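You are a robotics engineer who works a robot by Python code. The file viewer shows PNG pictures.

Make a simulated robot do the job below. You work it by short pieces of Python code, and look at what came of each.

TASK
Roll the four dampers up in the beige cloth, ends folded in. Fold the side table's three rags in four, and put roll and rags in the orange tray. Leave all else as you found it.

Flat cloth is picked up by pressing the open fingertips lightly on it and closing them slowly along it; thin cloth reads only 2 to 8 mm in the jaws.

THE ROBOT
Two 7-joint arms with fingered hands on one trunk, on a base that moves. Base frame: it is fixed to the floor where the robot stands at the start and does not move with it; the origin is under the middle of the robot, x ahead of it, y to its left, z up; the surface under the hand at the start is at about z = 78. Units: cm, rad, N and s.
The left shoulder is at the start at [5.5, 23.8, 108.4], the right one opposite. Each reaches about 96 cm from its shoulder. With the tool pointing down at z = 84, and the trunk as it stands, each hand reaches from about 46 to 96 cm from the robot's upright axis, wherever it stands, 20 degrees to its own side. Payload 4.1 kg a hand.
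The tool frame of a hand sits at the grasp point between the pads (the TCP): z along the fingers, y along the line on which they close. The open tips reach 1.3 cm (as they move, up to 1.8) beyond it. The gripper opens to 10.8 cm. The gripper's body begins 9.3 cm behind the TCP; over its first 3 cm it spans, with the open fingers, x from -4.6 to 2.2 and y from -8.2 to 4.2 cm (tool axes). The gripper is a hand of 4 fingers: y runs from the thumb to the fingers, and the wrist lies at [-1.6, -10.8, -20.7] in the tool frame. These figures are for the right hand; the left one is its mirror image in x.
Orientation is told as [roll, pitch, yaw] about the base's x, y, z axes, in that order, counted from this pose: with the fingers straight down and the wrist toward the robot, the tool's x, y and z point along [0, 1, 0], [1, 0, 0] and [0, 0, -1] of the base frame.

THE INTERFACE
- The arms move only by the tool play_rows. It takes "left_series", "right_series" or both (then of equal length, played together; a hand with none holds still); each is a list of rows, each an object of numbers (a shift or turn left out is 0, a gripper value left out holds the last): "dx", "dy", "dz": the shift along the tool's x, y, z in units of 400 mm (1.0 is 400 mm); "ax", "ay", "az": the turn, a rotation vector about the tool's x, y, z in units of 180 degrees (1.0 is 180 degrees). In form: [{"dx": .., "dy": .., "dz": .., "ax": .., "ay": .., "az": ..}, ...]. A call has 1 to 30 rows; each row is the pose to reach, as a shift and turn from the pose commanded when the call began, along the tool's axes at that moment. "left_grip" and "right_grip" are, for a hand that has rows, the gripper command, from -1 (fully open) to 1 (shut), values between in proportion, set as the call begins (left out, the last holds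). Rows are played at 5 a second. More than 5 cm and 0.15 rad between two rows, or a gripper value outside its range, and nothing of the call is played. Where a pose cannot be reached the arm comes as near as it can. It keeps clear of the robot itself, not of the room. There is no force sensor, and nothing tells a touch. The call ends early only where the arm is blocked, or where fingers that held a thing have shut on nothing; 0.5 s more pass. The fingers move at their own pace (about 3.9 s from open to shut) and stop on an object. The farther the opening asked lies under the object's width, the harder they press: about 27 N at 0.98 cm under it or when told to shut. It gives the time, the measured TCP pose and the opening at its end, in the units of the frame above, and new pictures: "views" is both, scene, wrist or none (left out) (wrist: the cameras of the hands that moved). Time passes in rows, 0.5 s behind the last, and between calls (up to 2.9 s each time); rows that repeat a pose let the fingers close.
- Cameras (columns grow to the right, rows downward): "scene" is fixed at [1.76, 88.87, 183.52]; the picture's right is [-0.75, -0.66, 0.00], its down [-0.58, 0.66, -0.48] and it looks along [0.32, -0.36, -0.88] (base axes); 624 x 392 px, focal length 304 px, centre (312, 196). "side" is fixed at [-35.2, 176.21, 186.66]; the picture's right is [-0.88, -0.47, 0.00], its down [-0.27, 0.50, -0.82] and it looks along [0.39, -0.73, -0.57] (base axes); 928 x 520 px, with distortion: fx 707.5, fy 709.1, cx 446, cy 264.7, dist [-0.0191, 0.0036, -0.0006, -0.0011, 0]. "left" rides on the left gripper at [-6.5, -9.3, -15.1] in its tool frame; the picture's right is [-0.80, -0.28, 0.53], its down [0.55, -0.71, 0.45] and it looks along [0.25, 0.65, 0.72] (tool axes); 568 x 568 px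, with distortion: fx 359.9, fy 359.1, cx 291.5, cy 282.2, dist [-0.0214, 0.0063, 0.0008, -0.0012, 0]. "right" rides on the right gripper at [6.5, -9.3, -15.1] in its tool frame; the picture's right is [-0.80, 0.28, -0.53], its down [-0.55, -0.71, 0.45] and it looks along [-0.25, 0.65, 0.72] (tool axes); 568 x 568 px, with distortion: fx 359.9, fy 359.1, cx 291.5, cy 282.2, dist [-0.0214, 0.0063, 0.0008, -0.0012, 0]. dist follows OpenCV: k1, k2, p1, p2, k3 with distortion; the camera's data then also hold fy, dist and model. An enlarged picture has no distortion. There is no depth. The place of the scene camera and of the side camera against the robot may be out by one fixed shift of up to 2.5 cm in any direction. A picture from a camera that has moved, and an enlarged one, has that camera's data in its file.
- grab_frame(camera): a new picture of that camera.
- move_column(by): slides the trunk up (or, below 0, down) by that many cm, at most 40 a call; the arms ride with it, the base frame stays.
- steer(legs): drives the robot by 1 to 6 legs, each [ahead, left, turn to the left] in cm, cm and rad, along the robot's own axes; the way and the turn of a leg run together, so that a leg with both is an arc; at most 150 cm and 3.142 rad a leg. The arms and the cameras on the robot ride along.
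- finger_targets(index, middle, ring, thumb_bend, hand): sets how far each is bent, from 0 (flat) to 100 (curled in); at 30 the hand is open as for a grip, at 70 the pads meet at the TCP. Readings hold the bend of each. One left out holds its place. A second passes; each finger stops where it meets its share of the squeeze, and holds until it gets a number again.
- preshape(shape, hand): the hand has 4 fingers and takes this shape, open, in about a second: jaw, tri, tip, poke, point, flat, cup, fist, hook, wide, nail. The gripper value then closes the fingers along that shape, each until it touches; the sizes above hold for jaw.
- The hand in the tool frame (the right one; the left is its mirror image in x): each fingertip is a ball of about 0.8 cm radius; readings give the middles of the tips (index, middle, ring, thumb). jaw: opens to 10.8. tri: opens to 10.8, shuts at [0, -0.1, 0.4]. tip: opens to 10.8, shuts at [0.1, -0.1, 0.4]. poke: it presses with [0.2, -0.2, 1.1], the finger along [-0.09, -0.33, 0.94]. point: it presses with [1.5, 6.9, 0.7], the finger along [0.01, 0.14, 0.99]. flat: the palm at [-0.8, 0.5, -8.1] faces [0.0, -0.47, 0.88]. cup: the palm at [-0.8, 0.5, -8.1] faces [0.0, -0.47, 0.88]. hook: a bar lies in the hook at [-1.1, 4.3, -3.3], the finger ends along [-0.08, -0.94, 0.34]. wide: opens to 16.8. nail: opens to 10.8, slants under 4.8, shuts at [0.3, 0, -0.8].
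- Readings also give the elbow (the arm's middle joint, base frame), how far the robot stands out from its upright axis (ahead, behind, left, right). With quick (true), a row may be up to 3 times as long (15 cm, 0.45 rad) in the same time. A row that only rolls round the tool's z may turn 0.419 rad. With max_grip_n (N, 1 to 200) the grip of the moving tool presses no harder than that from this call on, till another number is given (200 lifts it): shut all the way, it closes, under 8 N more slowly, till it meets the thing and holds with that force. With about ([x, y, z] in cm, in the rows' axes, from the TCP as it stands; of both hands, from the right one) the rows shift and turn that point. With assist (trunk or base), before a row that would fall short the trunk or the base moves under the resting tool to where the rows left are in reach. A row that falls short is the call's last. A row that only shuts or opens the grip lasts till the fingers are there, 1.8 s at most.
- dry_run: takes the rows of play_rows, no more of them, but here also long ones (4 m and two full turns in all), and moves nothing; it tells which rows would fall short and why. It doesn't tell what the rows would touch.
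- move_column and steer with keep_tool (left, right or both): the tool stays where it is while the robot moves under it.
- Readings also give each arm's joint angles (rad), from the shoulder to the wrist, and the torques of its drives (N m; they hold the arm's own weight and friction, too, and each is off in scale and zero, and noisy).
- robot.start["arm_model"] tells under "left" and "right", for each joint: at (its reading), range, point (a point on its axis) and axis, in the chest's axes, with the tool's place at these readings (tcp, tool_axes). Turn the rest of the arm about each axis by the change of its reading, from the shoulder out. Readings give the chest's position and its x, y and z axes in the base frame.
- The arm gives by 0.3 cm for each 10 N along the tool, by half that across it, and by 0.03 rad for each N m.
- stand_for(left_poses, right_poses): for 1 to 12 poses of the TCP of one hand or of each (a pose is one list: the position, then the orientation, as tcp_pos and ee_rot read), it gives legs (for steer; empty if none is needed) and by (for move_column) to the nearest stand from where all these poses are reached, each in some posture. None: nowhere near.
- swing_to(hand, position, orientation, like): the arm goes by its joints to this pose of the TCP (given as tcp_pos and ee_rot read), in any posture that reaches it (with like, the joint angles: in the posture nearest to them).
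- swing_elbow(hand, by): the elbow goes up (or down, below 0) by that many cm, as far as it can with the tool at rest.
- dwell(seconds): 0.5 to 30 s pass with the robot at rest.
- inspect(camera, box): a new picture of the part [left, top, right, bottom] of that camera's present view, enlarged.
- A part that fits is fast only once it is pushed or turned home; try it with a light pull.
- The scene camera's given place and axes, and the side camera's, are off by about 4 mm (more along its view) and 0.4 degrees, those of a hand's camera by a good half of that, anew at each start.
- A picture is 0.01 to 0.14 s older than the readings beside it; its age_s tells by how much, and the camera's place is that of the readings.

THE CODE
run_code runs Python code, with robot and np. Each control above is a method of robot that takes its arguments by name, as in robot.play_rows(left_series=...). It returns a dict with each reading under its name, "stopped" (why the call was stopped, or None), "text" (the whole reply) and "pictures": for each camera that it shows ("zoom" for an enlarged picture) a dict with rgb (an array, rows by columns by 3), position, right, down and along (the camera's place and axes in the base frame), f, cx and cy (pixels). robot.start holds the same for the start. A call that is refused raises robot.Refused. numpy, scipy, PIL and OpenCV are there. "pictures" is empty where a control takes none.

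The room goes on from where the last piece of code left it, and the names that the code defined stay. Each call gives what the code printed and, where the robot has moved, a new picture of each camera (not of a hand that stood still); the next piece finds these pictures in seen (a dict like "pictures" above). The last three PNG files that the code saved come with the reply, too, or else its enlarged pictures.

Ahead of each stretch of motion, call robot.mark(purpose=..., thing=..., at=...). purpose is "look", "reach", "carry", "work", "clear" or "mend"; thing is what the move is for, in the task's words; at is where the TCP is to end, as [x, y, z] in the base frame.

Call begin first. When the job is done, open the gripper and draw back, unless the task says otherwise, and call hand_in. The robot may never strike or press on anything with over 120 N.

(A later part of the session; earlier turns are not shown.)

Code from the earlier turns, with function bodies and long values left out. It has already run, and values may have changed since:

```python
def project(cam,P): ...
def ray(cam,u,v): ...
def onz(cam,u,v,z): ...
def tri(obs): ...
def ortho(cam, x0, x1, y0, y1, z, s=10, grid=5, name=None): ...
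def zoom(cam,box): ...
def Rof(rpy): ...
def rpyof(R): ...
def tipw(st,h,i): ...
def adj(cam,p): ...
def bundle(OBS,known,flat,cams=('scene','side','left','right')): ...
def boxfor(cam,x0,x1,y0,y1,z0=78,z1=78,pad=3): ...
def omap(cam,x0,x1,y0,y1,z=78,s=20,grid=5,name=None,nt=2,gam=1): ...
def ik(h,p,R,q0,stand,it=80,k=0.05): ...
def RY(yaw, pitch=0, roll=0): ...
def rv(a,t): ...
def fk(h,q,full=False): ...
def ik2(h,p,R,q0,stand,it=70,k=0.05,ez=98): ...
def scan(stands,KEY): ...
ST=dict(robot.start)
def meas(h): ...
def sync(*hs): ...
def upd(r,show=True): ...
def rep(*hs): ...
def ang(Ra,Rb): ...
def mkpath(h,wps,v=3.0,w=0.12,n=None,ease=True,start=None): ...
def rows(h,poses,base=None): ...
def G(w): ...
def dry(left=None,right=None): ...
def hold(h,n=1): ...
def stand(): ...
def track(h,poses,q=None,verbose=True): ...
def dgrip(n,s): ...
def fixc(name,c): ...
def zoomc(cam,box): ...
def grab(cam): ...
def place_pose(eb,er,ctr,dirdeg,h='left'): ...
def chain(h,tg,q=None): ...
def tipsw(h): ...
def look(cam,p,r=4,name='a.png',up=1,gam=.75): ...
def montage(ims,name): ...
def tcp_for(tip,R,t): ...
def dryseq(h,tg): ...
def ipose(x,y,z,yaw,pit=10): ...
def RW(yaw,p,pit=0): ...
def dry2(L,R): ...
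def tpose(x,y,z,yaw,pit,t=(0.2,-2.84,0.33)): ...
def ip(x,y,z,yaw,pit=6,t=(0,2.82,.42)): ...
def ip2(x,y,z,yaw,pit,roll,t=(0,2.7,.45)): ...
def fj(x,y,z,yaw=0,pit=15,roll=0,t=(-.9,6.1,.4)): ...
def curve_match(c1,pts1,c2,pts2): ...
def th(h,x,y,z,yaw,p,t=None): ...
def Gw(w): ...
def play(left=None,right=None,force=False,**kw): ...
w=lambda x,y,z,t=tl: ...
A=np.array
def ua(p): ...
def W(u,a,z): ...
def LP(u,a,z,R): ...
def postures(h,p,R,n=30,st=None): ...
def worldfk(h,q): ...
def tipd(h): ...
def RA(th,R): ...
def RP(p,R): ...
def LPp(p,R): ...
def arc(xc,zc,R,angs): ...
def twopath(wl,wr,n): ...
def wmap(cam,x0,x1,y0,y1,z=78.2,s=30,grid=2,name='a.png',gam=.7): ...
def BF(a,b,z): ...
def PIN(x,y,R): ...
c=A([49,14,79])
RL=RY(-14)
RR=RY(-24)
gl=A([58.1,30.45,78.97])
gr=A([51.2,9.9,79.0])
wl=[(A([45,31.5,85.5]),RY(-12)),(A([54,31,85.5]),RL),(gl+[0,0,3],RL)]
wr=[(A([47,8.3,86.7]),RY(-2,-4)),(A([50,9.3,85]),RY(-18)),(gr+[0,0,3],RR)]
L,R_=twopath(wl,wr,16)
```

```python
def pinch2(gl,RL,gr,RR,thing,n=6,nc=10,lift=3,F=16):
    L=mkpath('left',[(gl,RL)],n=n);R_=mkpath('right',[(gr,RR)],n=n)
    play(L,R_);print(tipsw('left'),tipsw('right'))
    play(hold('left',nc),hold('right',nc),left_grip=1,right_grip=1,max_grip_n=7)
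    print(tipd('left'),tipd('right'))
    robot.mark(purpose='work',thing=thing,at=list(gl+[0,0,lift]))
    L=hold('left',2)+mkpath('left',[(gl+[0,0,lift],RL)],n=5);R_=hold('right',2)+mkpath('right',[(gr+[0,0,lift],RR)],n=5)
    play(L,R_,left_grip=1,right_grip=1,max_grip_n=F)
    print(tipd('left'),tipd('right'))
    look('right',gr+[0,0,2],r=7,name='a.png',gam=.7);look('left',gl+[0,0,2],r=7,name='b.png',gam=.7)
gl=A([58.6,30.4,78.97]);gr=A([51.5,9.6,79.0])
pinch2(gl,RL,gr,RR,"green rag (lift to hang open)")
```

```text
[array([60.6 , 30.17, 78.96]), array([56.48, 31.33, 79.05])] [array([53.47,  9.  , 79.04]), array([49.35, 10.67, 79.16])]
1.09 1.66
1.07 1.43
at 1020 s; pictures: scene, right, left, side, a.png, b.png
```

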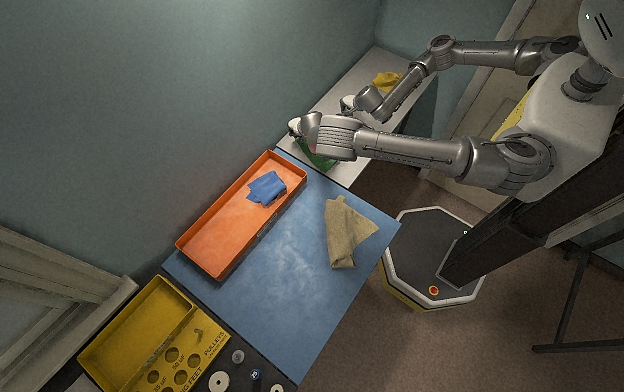

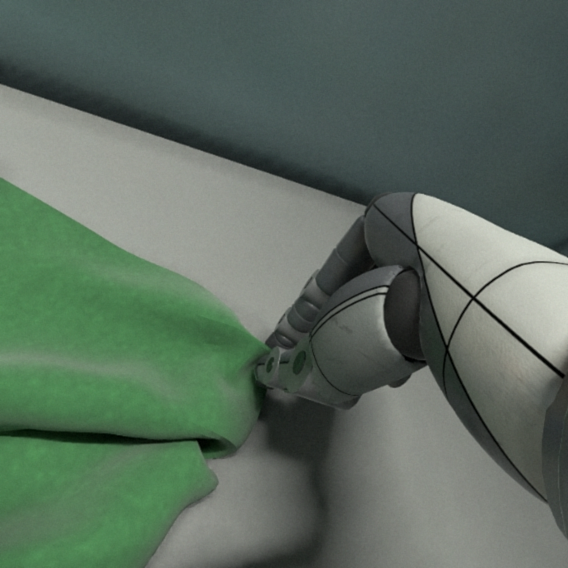

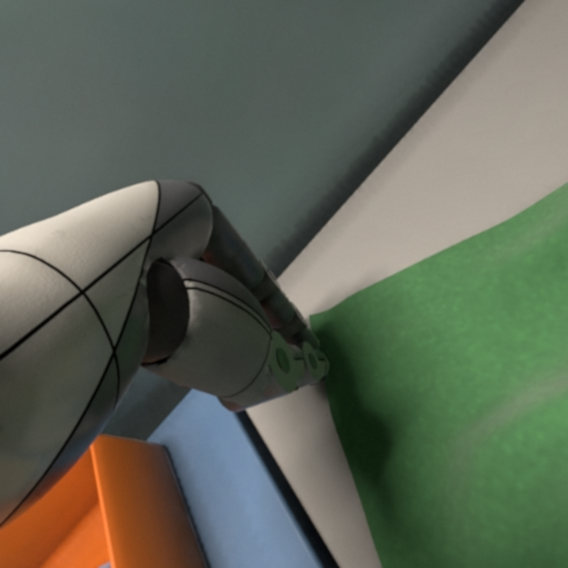

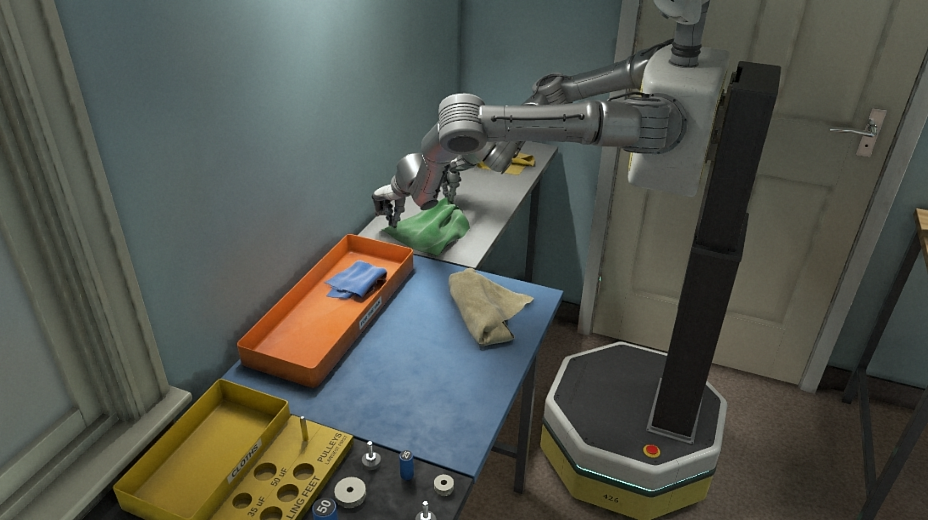

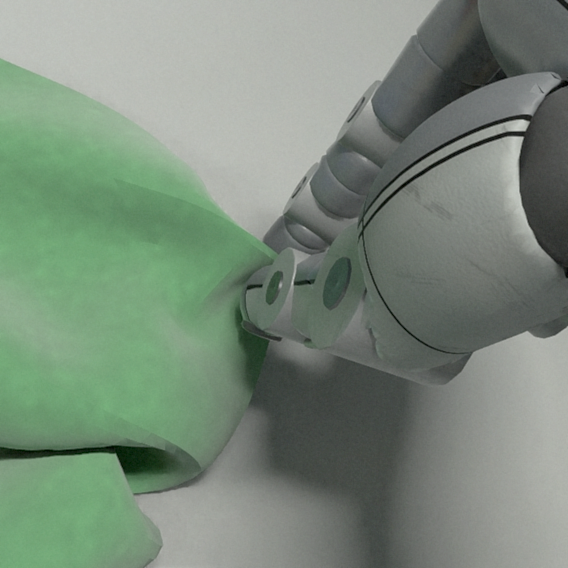

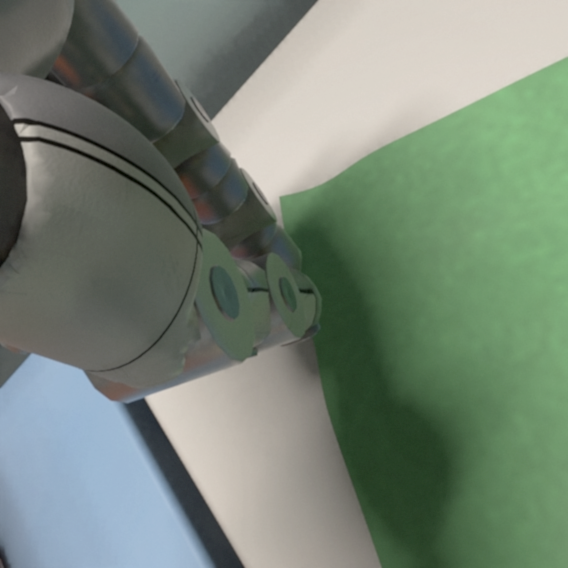

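```python
wmap('left',48,66,22,40,s=34,name='c.png')
robot.mark(purpose='mend',thing="green rag's far-left corner (pinch again)",at=[57.6,30.4,79])
play(mkpath('left',[(A([57.7,30.4,81]),RL)],n=6),None,lw=4.5)
print(tipsw('left'))
wmap('left',48,66,22,40,s=34,name='b.png')
```

```text
[array([60.68, 29.99, 80.65]), array([54.77, 31.73, 80.67])]
at 1025 s; pictures: scene, left, side, c.png, b.png
```

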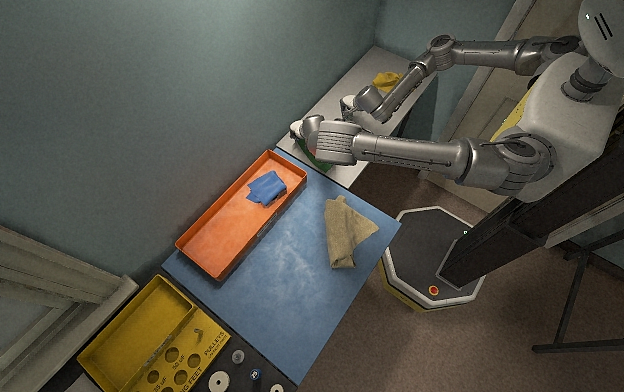

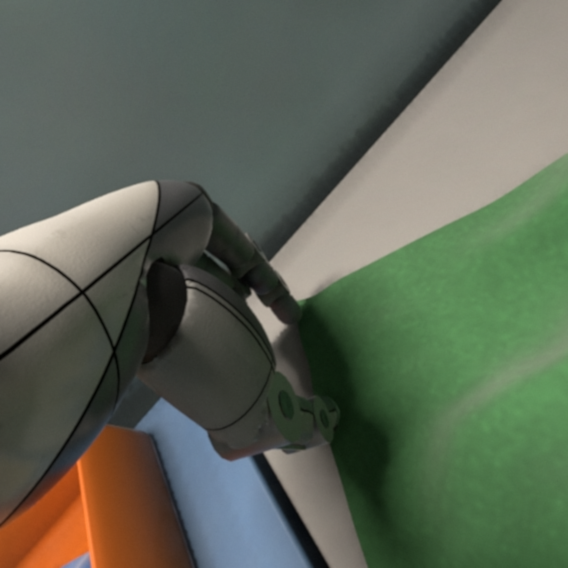

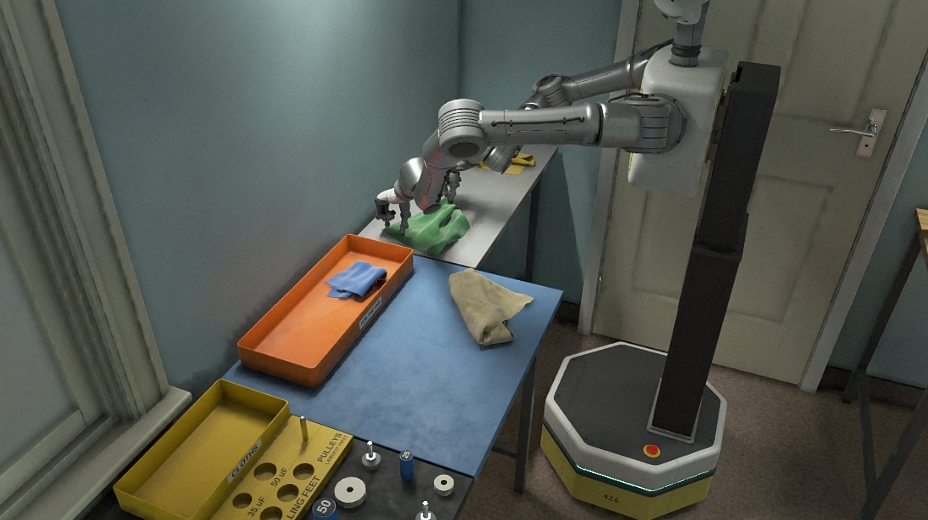

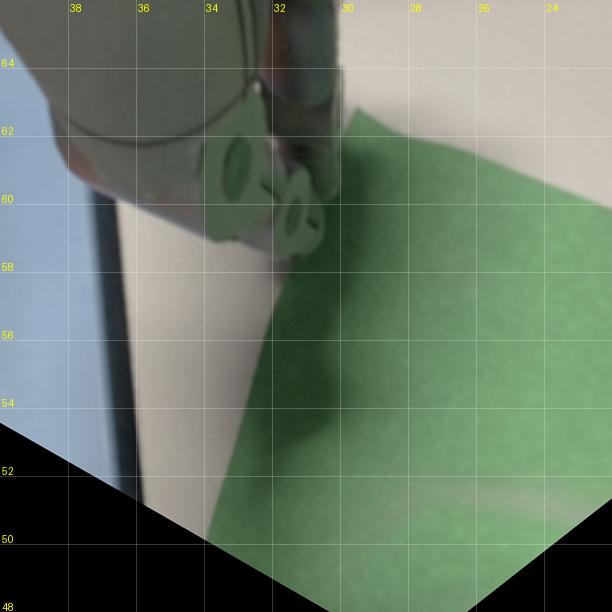

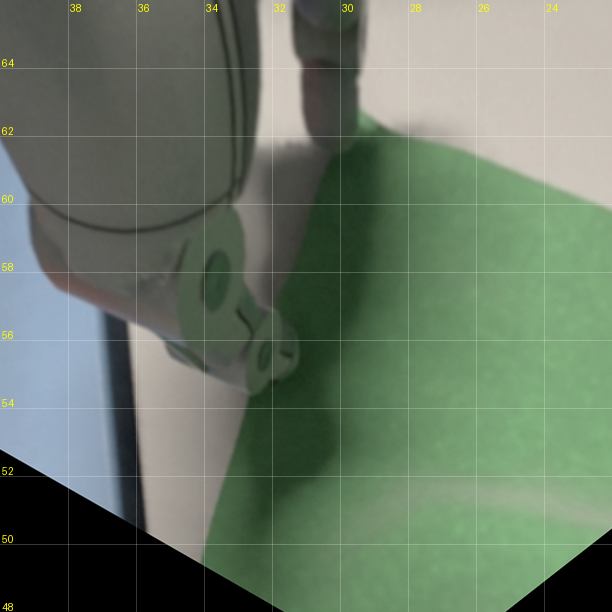

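```python
RL=RY(-17);gl=A([57.3,29.6,78.92])
play(mkpath('left',[(gl+[0,0,1],RL),(gl,RL)],n=6),None);print(tipsw('left'))
play(hold('left',13),None,left_grip=1,max_grip_n=7);print(tipd('left'))
robot.mark(purpose='work',thing="green rag (lift to hang open)",at=list(gl+[0,0,3]))
play(hold('left',2)+mkpath('left',[(gl+[0,0,3],RL)],n=5),None,left_grip=1,max_grip_n=16);print(tipd('left'),tipd('right'))
look('left',gl+[0,0,2],r=7,name='b.png',gam=.7)
```

```text
[array([60.19, 29.04, 78.94]), array([54.46, 31.13, 78.97])]
1.68
1.55 1.48
at 1035 s; pictures: scene, left, side, b.png
```

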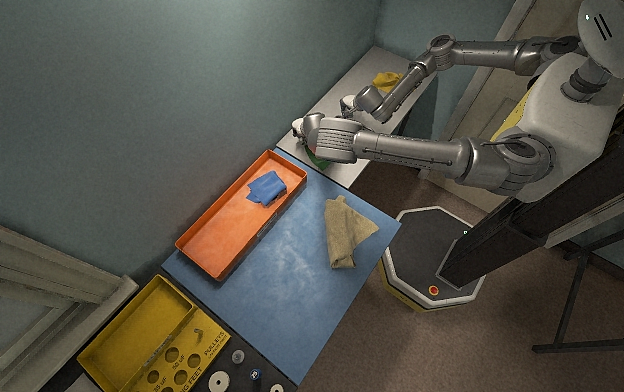

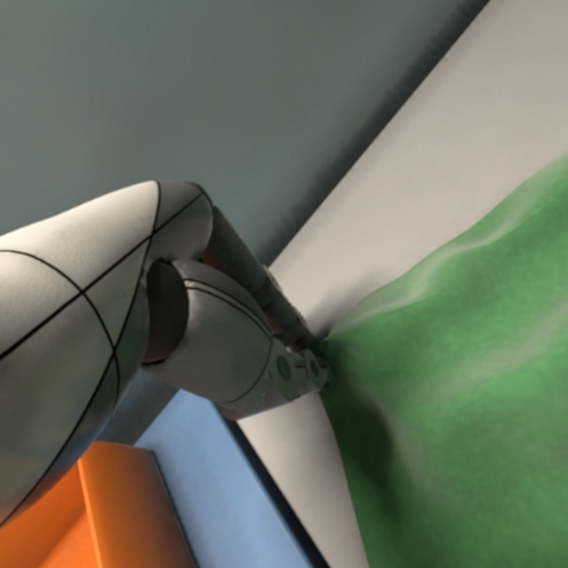

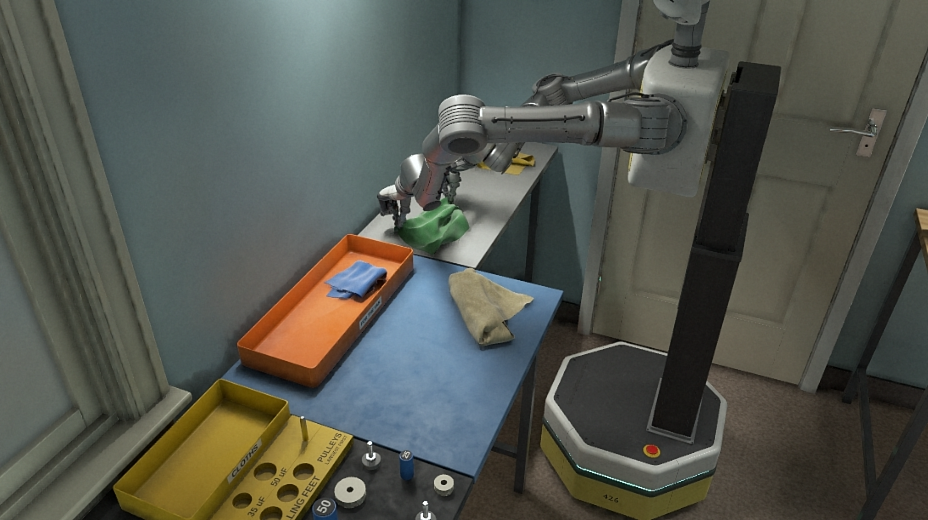

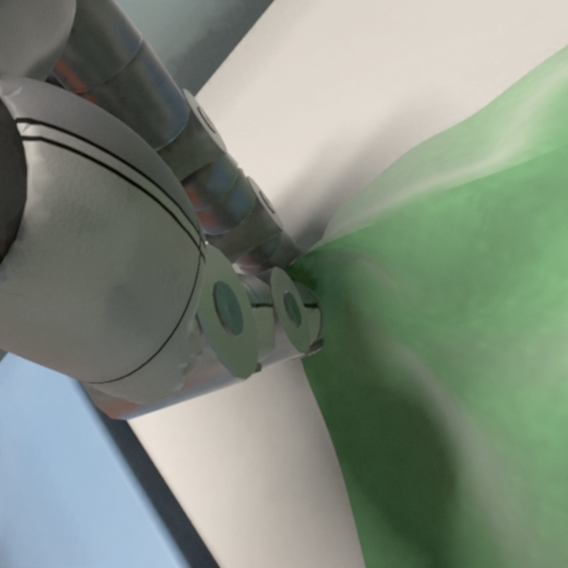

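```python
robot.mark(purpose='work',thing="green rag (lift to hang open)",at=[58,32,104.5])
wl=[(A([55,30.7,91]),RY(-10)),(A([55.5,31.8,100]),RY(-2)),(A([58,32.2,104.5]),RY(2))]
wr=[(A([51.5,9.9,91]),RY(-13)),(A([54.8,10.5,100]),RY(-3)),(A([58.7,10.8,104.5]),RY(2))]
L,R_=twopath(wl,wr,18);play(L,R_)
print(tipd('left'),tipd('right'));rep()
look('side',(58,22,91),r=18,name='a.png');look('scene',(58,22,91),r=20,name='b.png',up=2)
```

```text
1.55 1.52
left [ 57.94  32.54 104.52] cmd [ 58.   32.2 104.5] rpy [-0.23 -0.29  2.18] w 0.0 elb [21.3, 51.4, 140.9] 
   tips [[-0.13, 0.39, 0.56], [0.94, -0.28, -6.33], [2.76, -0.37, -7.14], [-0.09, -1.15, 0.41]] 
   q [1.925, 1.004, -2.168, 1.848, 1.059, -0.656, 1.539] tq [22.89, 3.75, 6.82, -5.39, -1.2, 0.02, 0.05]
right [ 58.67  10.96 104.49] cmd [ 58.7  10.8 104.5] rpy [ 0.   -0.23  1.89] w 0.0 elb [34.7, -22.9, 122.1] 
   tips [[0.24, 0.63, 0.5], [-0.88, -0.33, -6.4], [-2.79, -0.52, -7.1], [0.13, -0.88, 0.38]] 
   q [1.41, 0.6, -1.257, 1.7, 0.86, -1.463, 1.452] tq [24.93, 8.46, 12.47, 2.05, -1.43, 0.06, -0.22]
at 1040 s; pictures: scene, right, left, side, a.png, b.png
```

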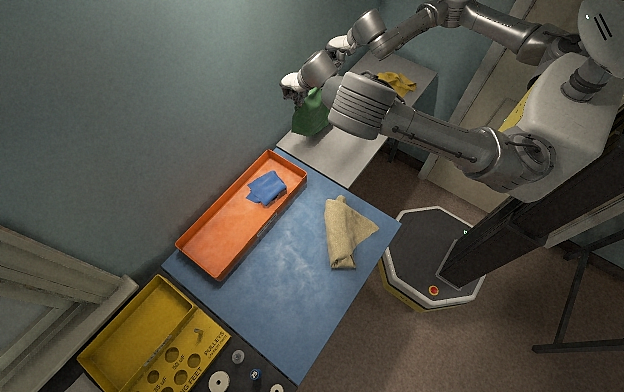

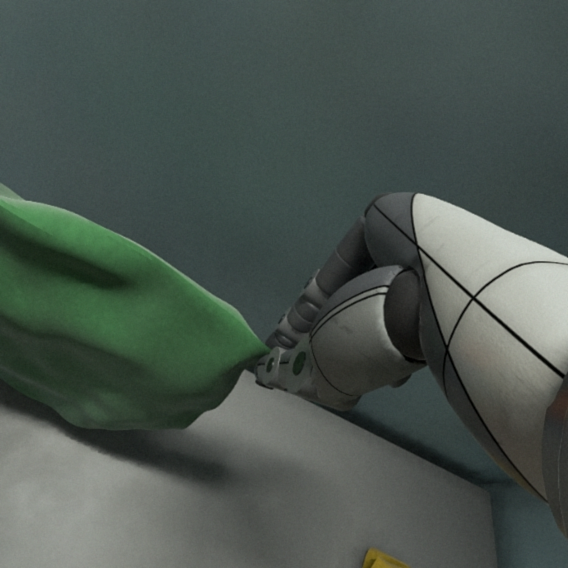

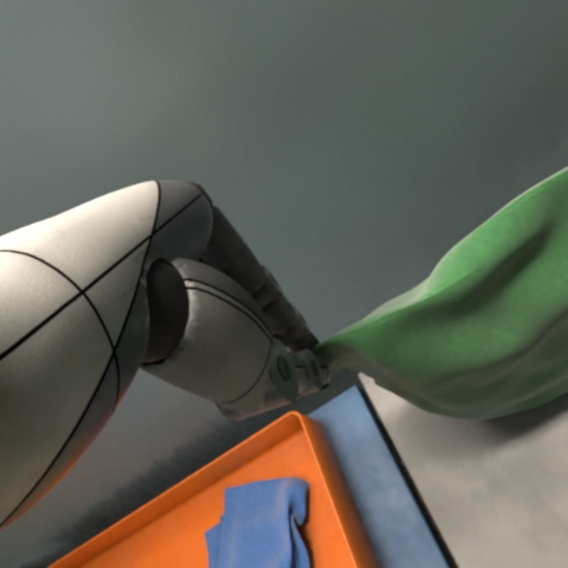

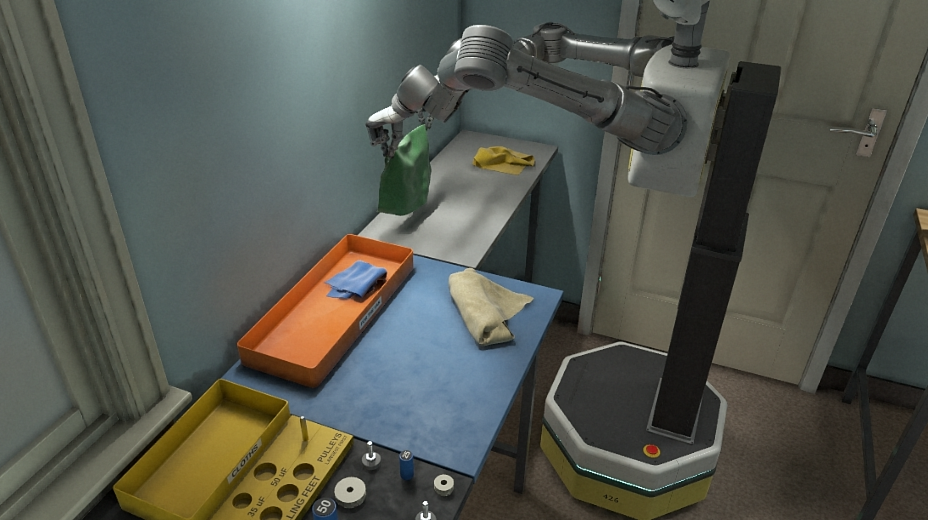

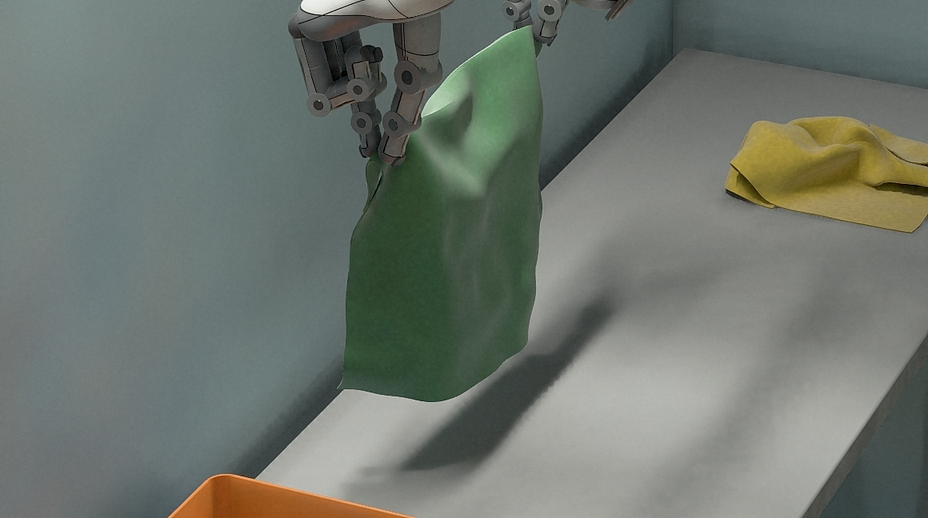

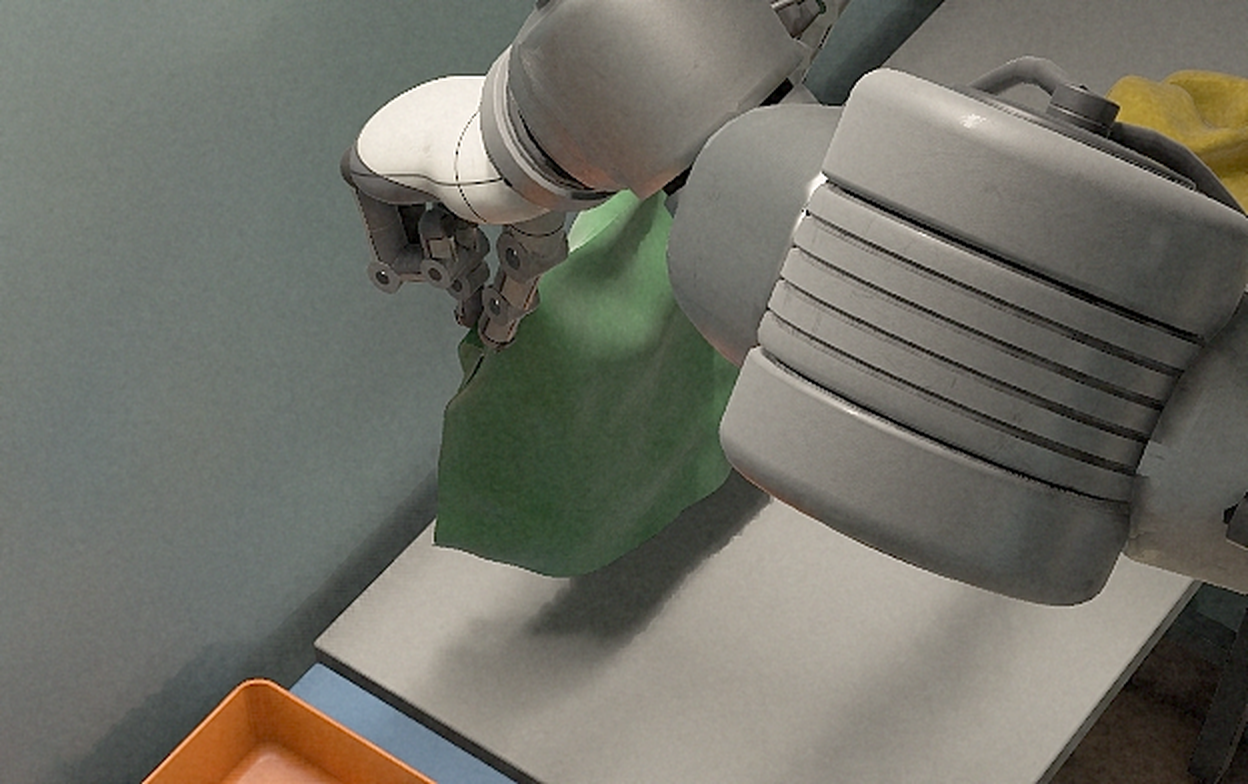

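```python
robot.mark(purpose='carry',thing="green rag (lay it flat)",at=[37.5,32,81.2])
pts=[(59.5,101.8,0,0),(57.5,99.3,0,-3),(53.5,95.5,0,-6),(48,90.5,-.1,-10),(42.5,85,-.2,-14),(37.5,81.3,-.3,-16)]
wl=[(A([x-.4,32.4+dy,z]),RY(2,p)) for x,z,dy,p in pts];wr=[(A([x+.4,10.5+dy,z]),RY(2,p)) for x,z,dy,p in pts]
L,R_=twopath(wl,wr,26);play(L,R_)
print(tipd('left'),tipd('right'),ST['left_elbow'],ST['right_elbow'])
a=omap('side',28,68,0,42,78.2,s=18,grid=2,name='a.png',nt=2,gam=.8)
wmap('right',30,68,2,38,s=20,name='b.png')
wmap('left',30,68,2,38,s=20,name='c.png')
```

```text
1.55 1.52 [17.2, 60.1, 118.2] [27.8, -24.8, 102.8]
at 1048 s; pictures: scene, right, left, side, a.png, b.png, c.png
```

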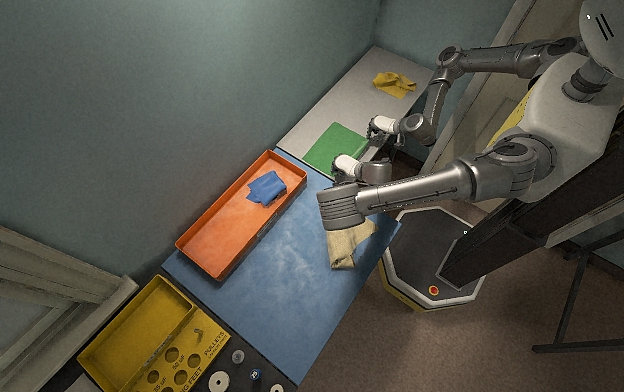

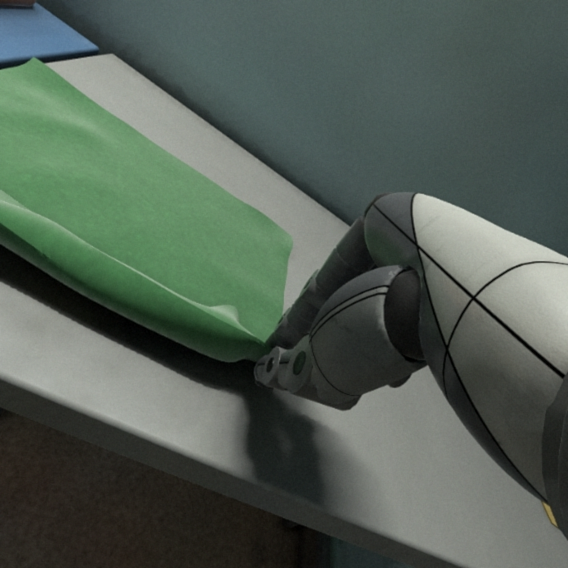

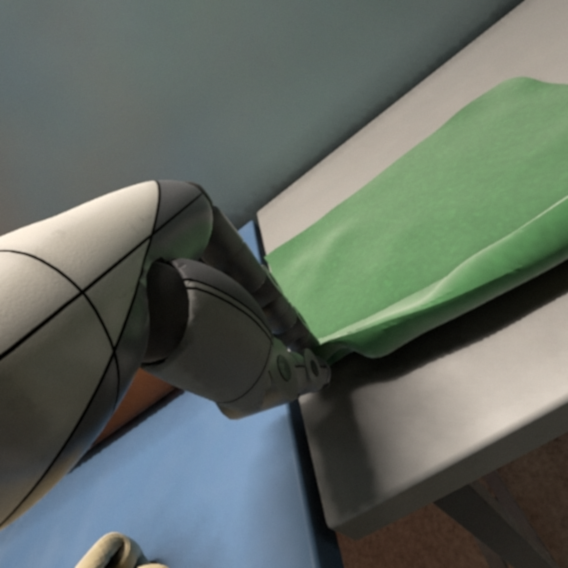

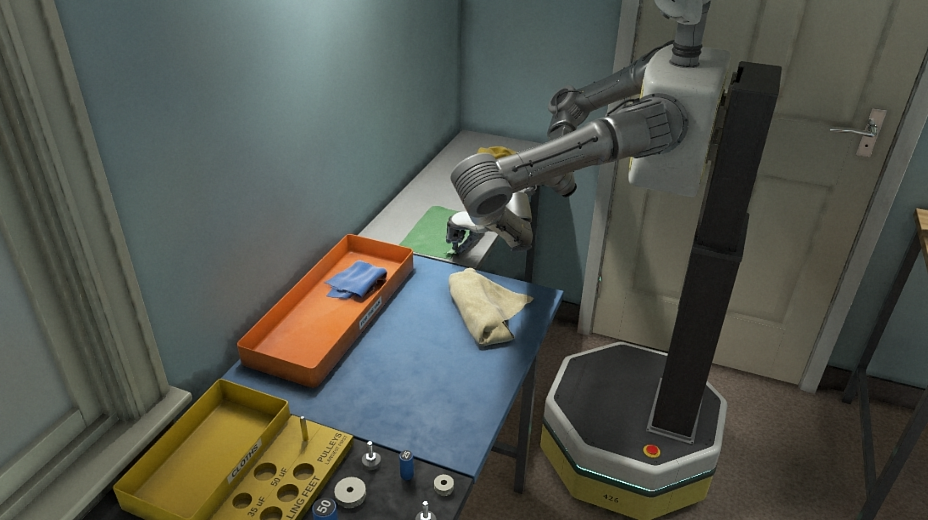

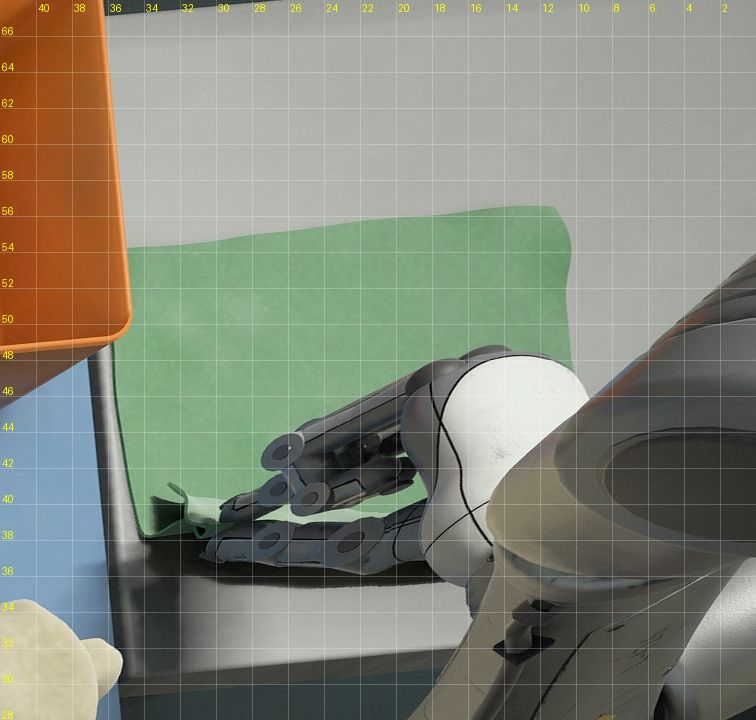

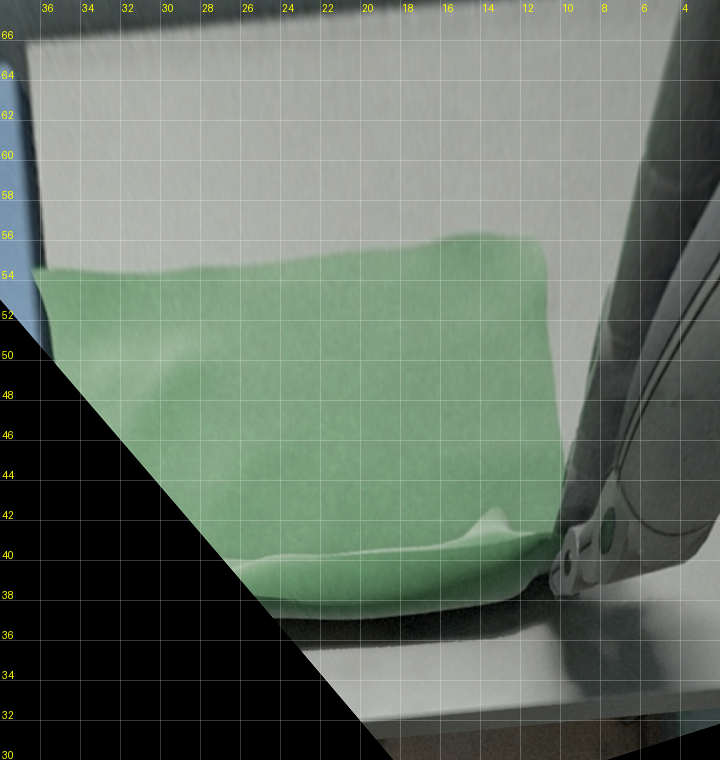

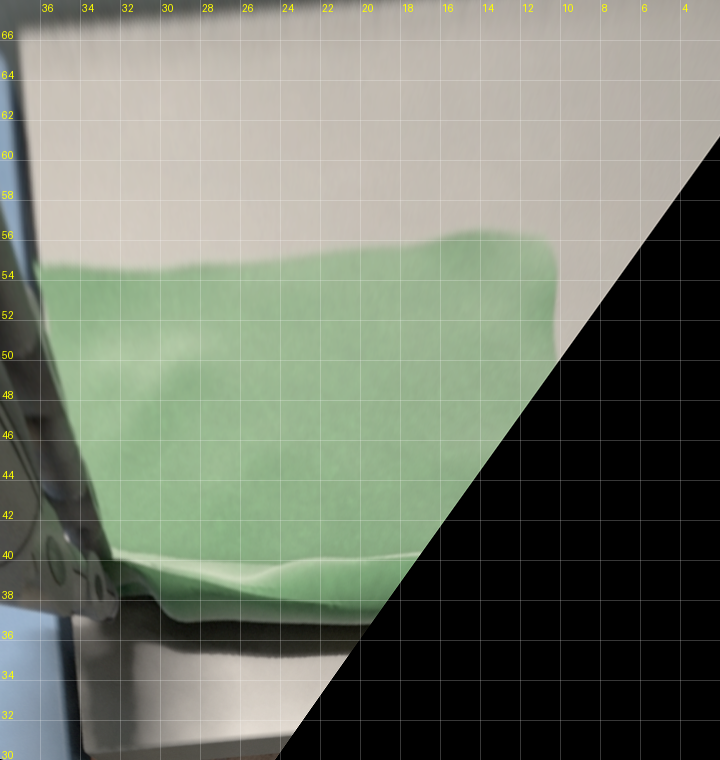

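```python
L,R_=twopath([(A([35.8,31.9,80.6]),RY(3,-20))],[(A([36.8,10.1,80.6]),RY(3,-20))],4);play(L,R_)
robot.mark(purpose='clear',thing="green rag",at=[36,32,86])
play(hold('left',4),hold('right',4),lw=4.2,rw=4.2)
robot.mark(purpose='reach',thing="midpoints of the green rag's side edges",at=[42,33,86])
wl=[(A([35.5,32,85]),RY(3,-14)),(A([42,33,86.5]),RY(4))];wr=[(A([36.5,10.1,85]),RY(3,-14)),(A([43.5,11,86.5]),RY(4))]
L,R_=twopath(wl,wr,10);play(L,R_)
a=omap('side',26,62,2,42,78.2,s=20,grid=2,name='a.png',nt=2,gam=.8)
wmap('right',26,62,2,38,s=20,name='b.png')
wmap('left',26,62,6,42,s=20,name='c.png')
```

```text
at 1056 s; pictures: scene, right, left, side, a.png, b.png, c.png
```

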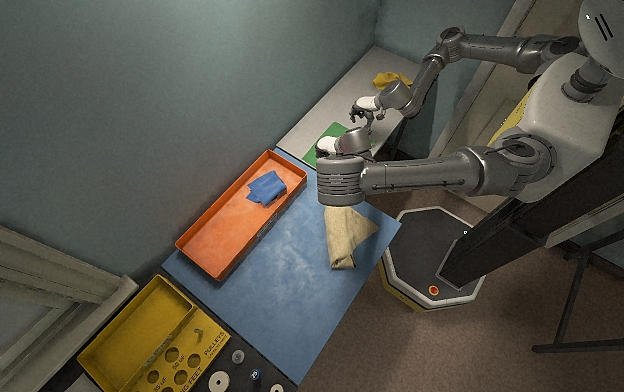

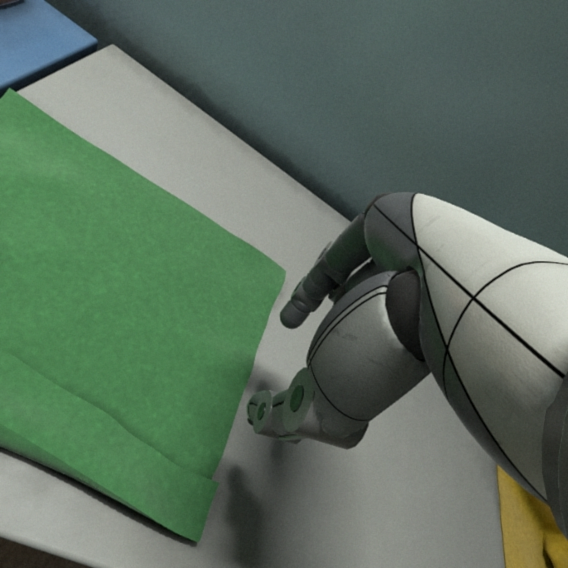

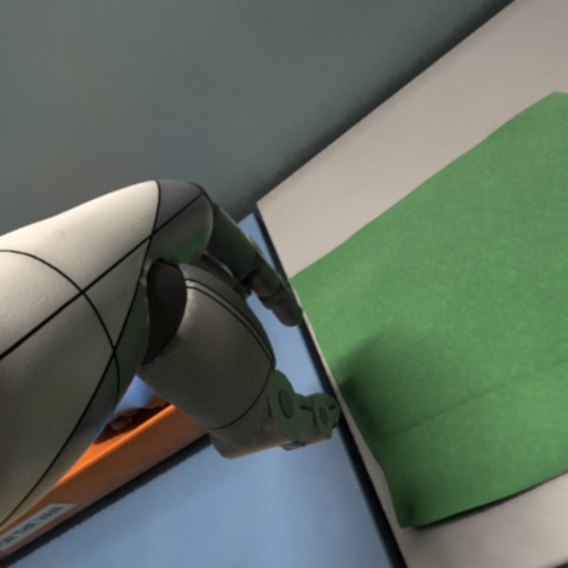

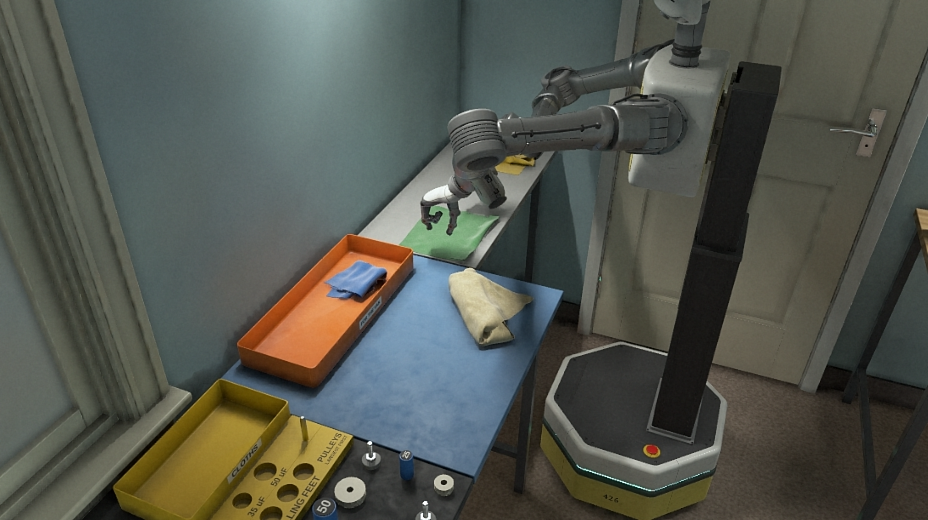

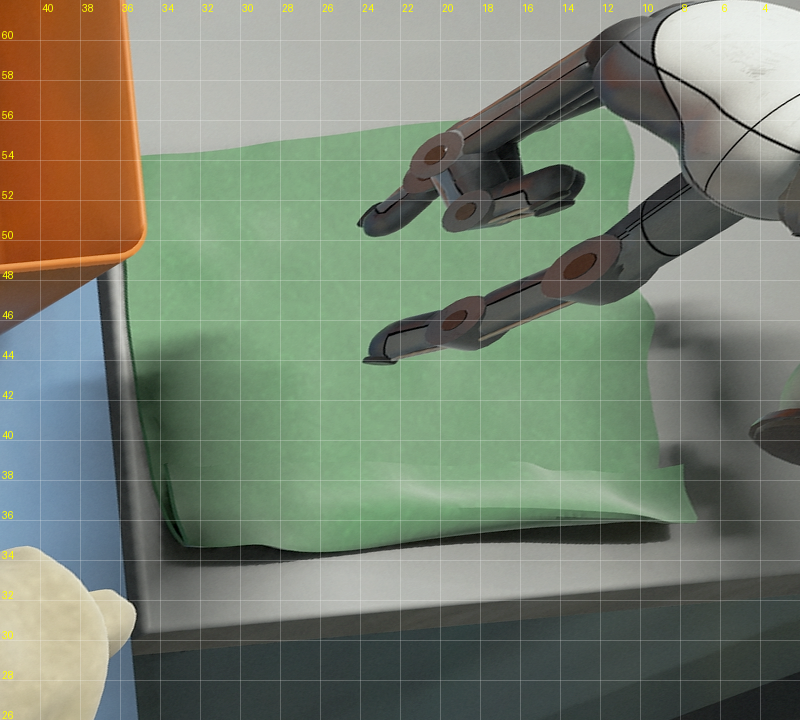

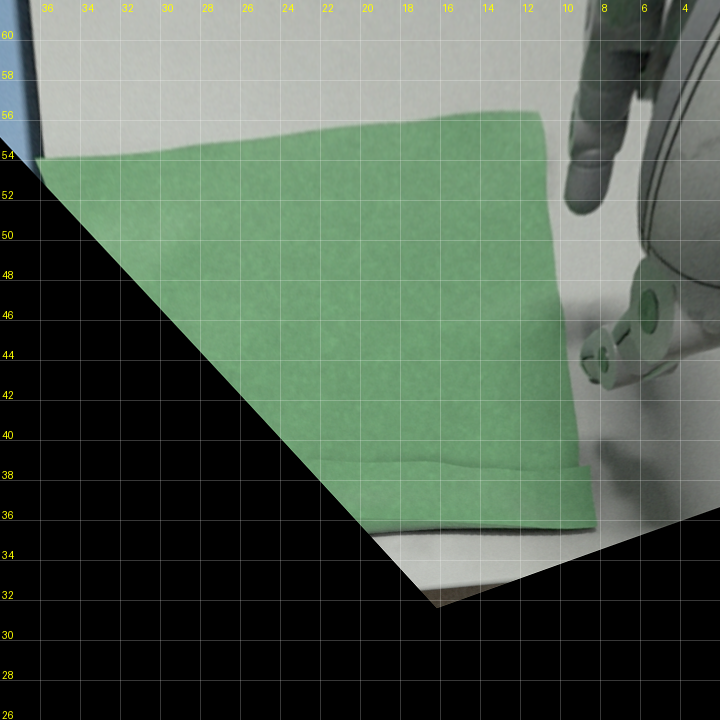

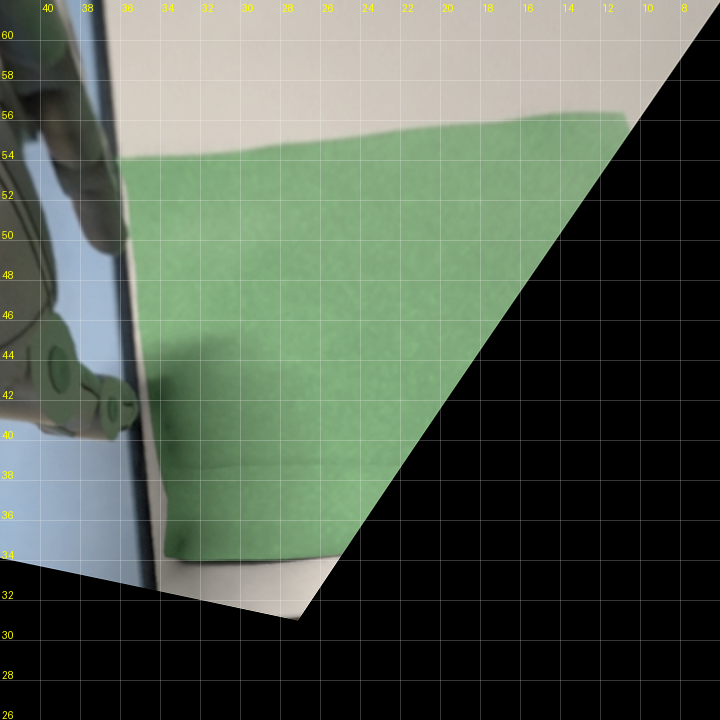

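```python
RL=RY(9);RR=RY(4.5)
gl=A([41.85,32.75,78.93]);gr=A([43.95,11.15,78.97])
robot.mark(purpose='reach',thing="midpoints of the green rag's side edges",at=list(gl))
L=mkpath('left',[(gl+[0,0,1.5],RL)],n=7);R_=mkpath('right',[(gr+[0,0,1.5],RR)],n=7)
play(L,R_,lw=3.4);print(tipsw('left'),tipsw('right'))
pinch2(gl,RL,gr,RR,"green rag (first fold: lift by its middle)",n=4,nc=13)
```

```text
[array([44.22, 33.38, 80.04]), array([39.26, 32.72, 80.08])] [array([46.88, 11.59, 79.99]), array([41.11, 10.8 , 80.09])]
[array([44.19, 33.38, 78.92]), array([39.26, 32.74, 79.04])] [array([46.91, 11.59, 79.07]), array([40.99, 10.95, 79.14])]
1.57 1.74
STOPPED: stopped in row 7 (right hand): the held thing left the tool; the commanded pose is now the measured one
t: 1066.4
left_tcp_pos: [41.9, 33.01, 81.92]
left_ee_rot: [-0.004, 0.0, 0.161]
left_width: 0.78
left_shape: tip
left_bend: [70.0, 100.0, 100.0, 68.0]
left_fingertips: [[-0.3, 0.75, 0.35], [0.91, -0.3, -6.39], [2.68, -0.47, -7.11], [-0.16, -0.8, 0.14]]
left_joint angles: [1.335, 1.042, -2.08, 2.105, 0.251, -1.016, 2.117]
left_joint torques: [18.58, 5.86, 5.4, 1.52, -1.45, -0.54, 0.05]
left_elbow: [20.2, 58.0, 123.21]
right_tcp_pos: [44.02, 11.31, 81.97]
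right_ee_rot: [-0.002, -0.005, 0.075]
right_width: 0.0
right_shape: tip
right_bend: [70.0, 94.0, 96.0, 70.0]
right_fingertips: [[0.27, 0.5, 0.5
1.57 1.12
at 1067 s; pictures: scene, right, left, side, a.png, b.png
```

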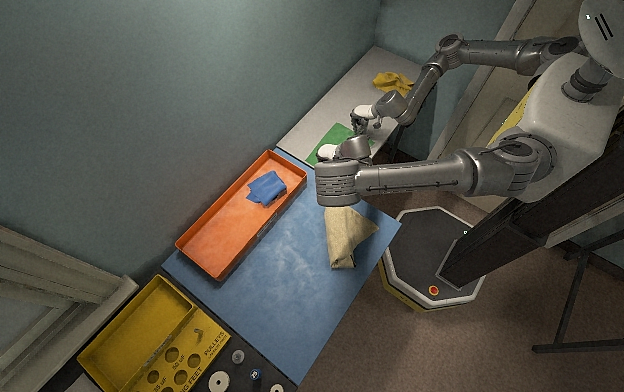

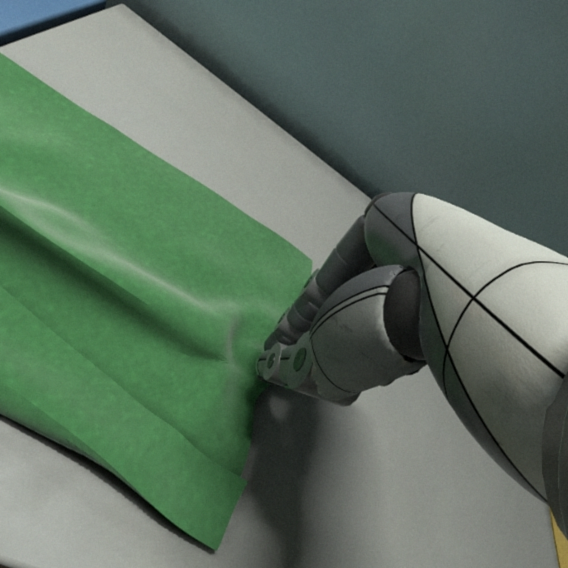

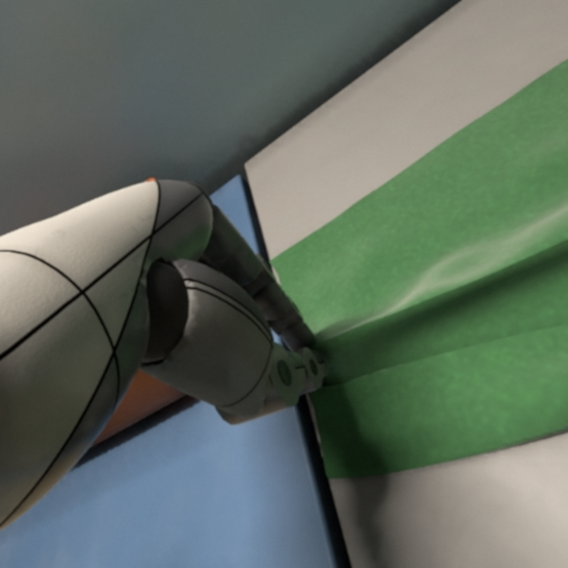

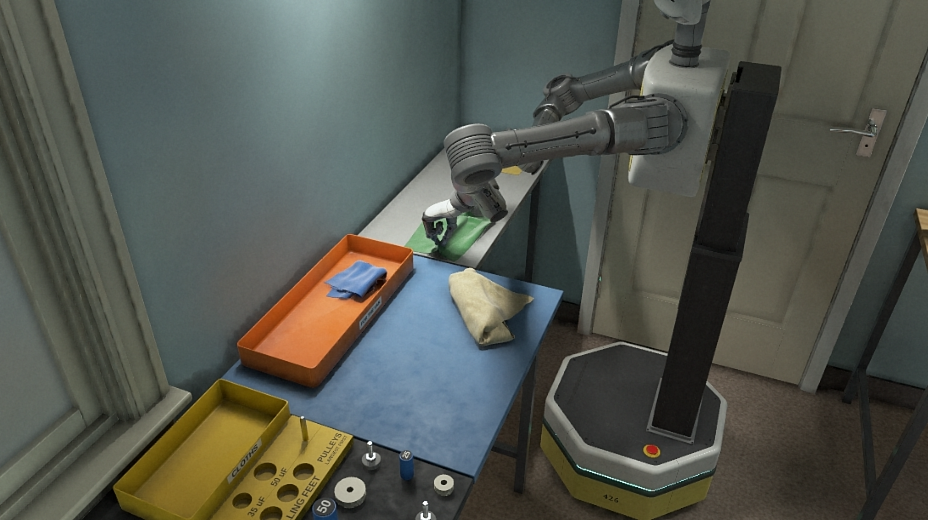

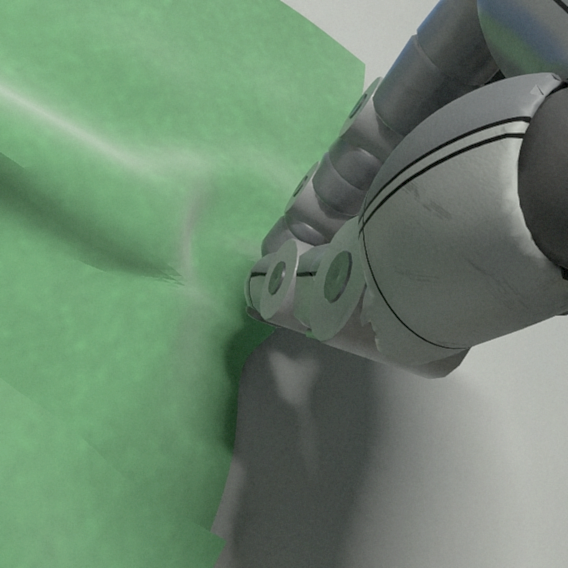

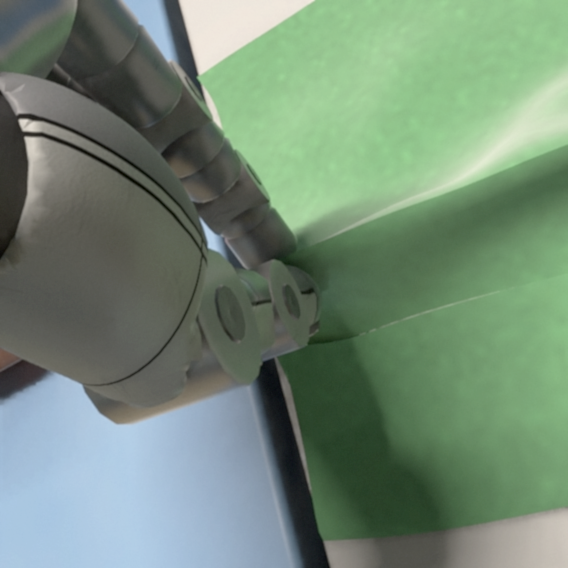

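```python
robot.mark(purpose='mend',thing="green rag's right midpoint (pinch again)",at=[44,11.3,79])
play(None,hold('right',6),rw=4.6)
c=wmap('right',30,60,2,28,78.3,s=26,name='b.png')
look('right',(44,12,79),r=7,name='a.png',gam=.7,up=2)
a=omap('side',30,60,2,38,78.3,s=22,grid=2,name='c.png',nt=2,gam=.8)
```

```text
at 1070 s; pictures: scene, right, side, b.png, a.png, c.png
```

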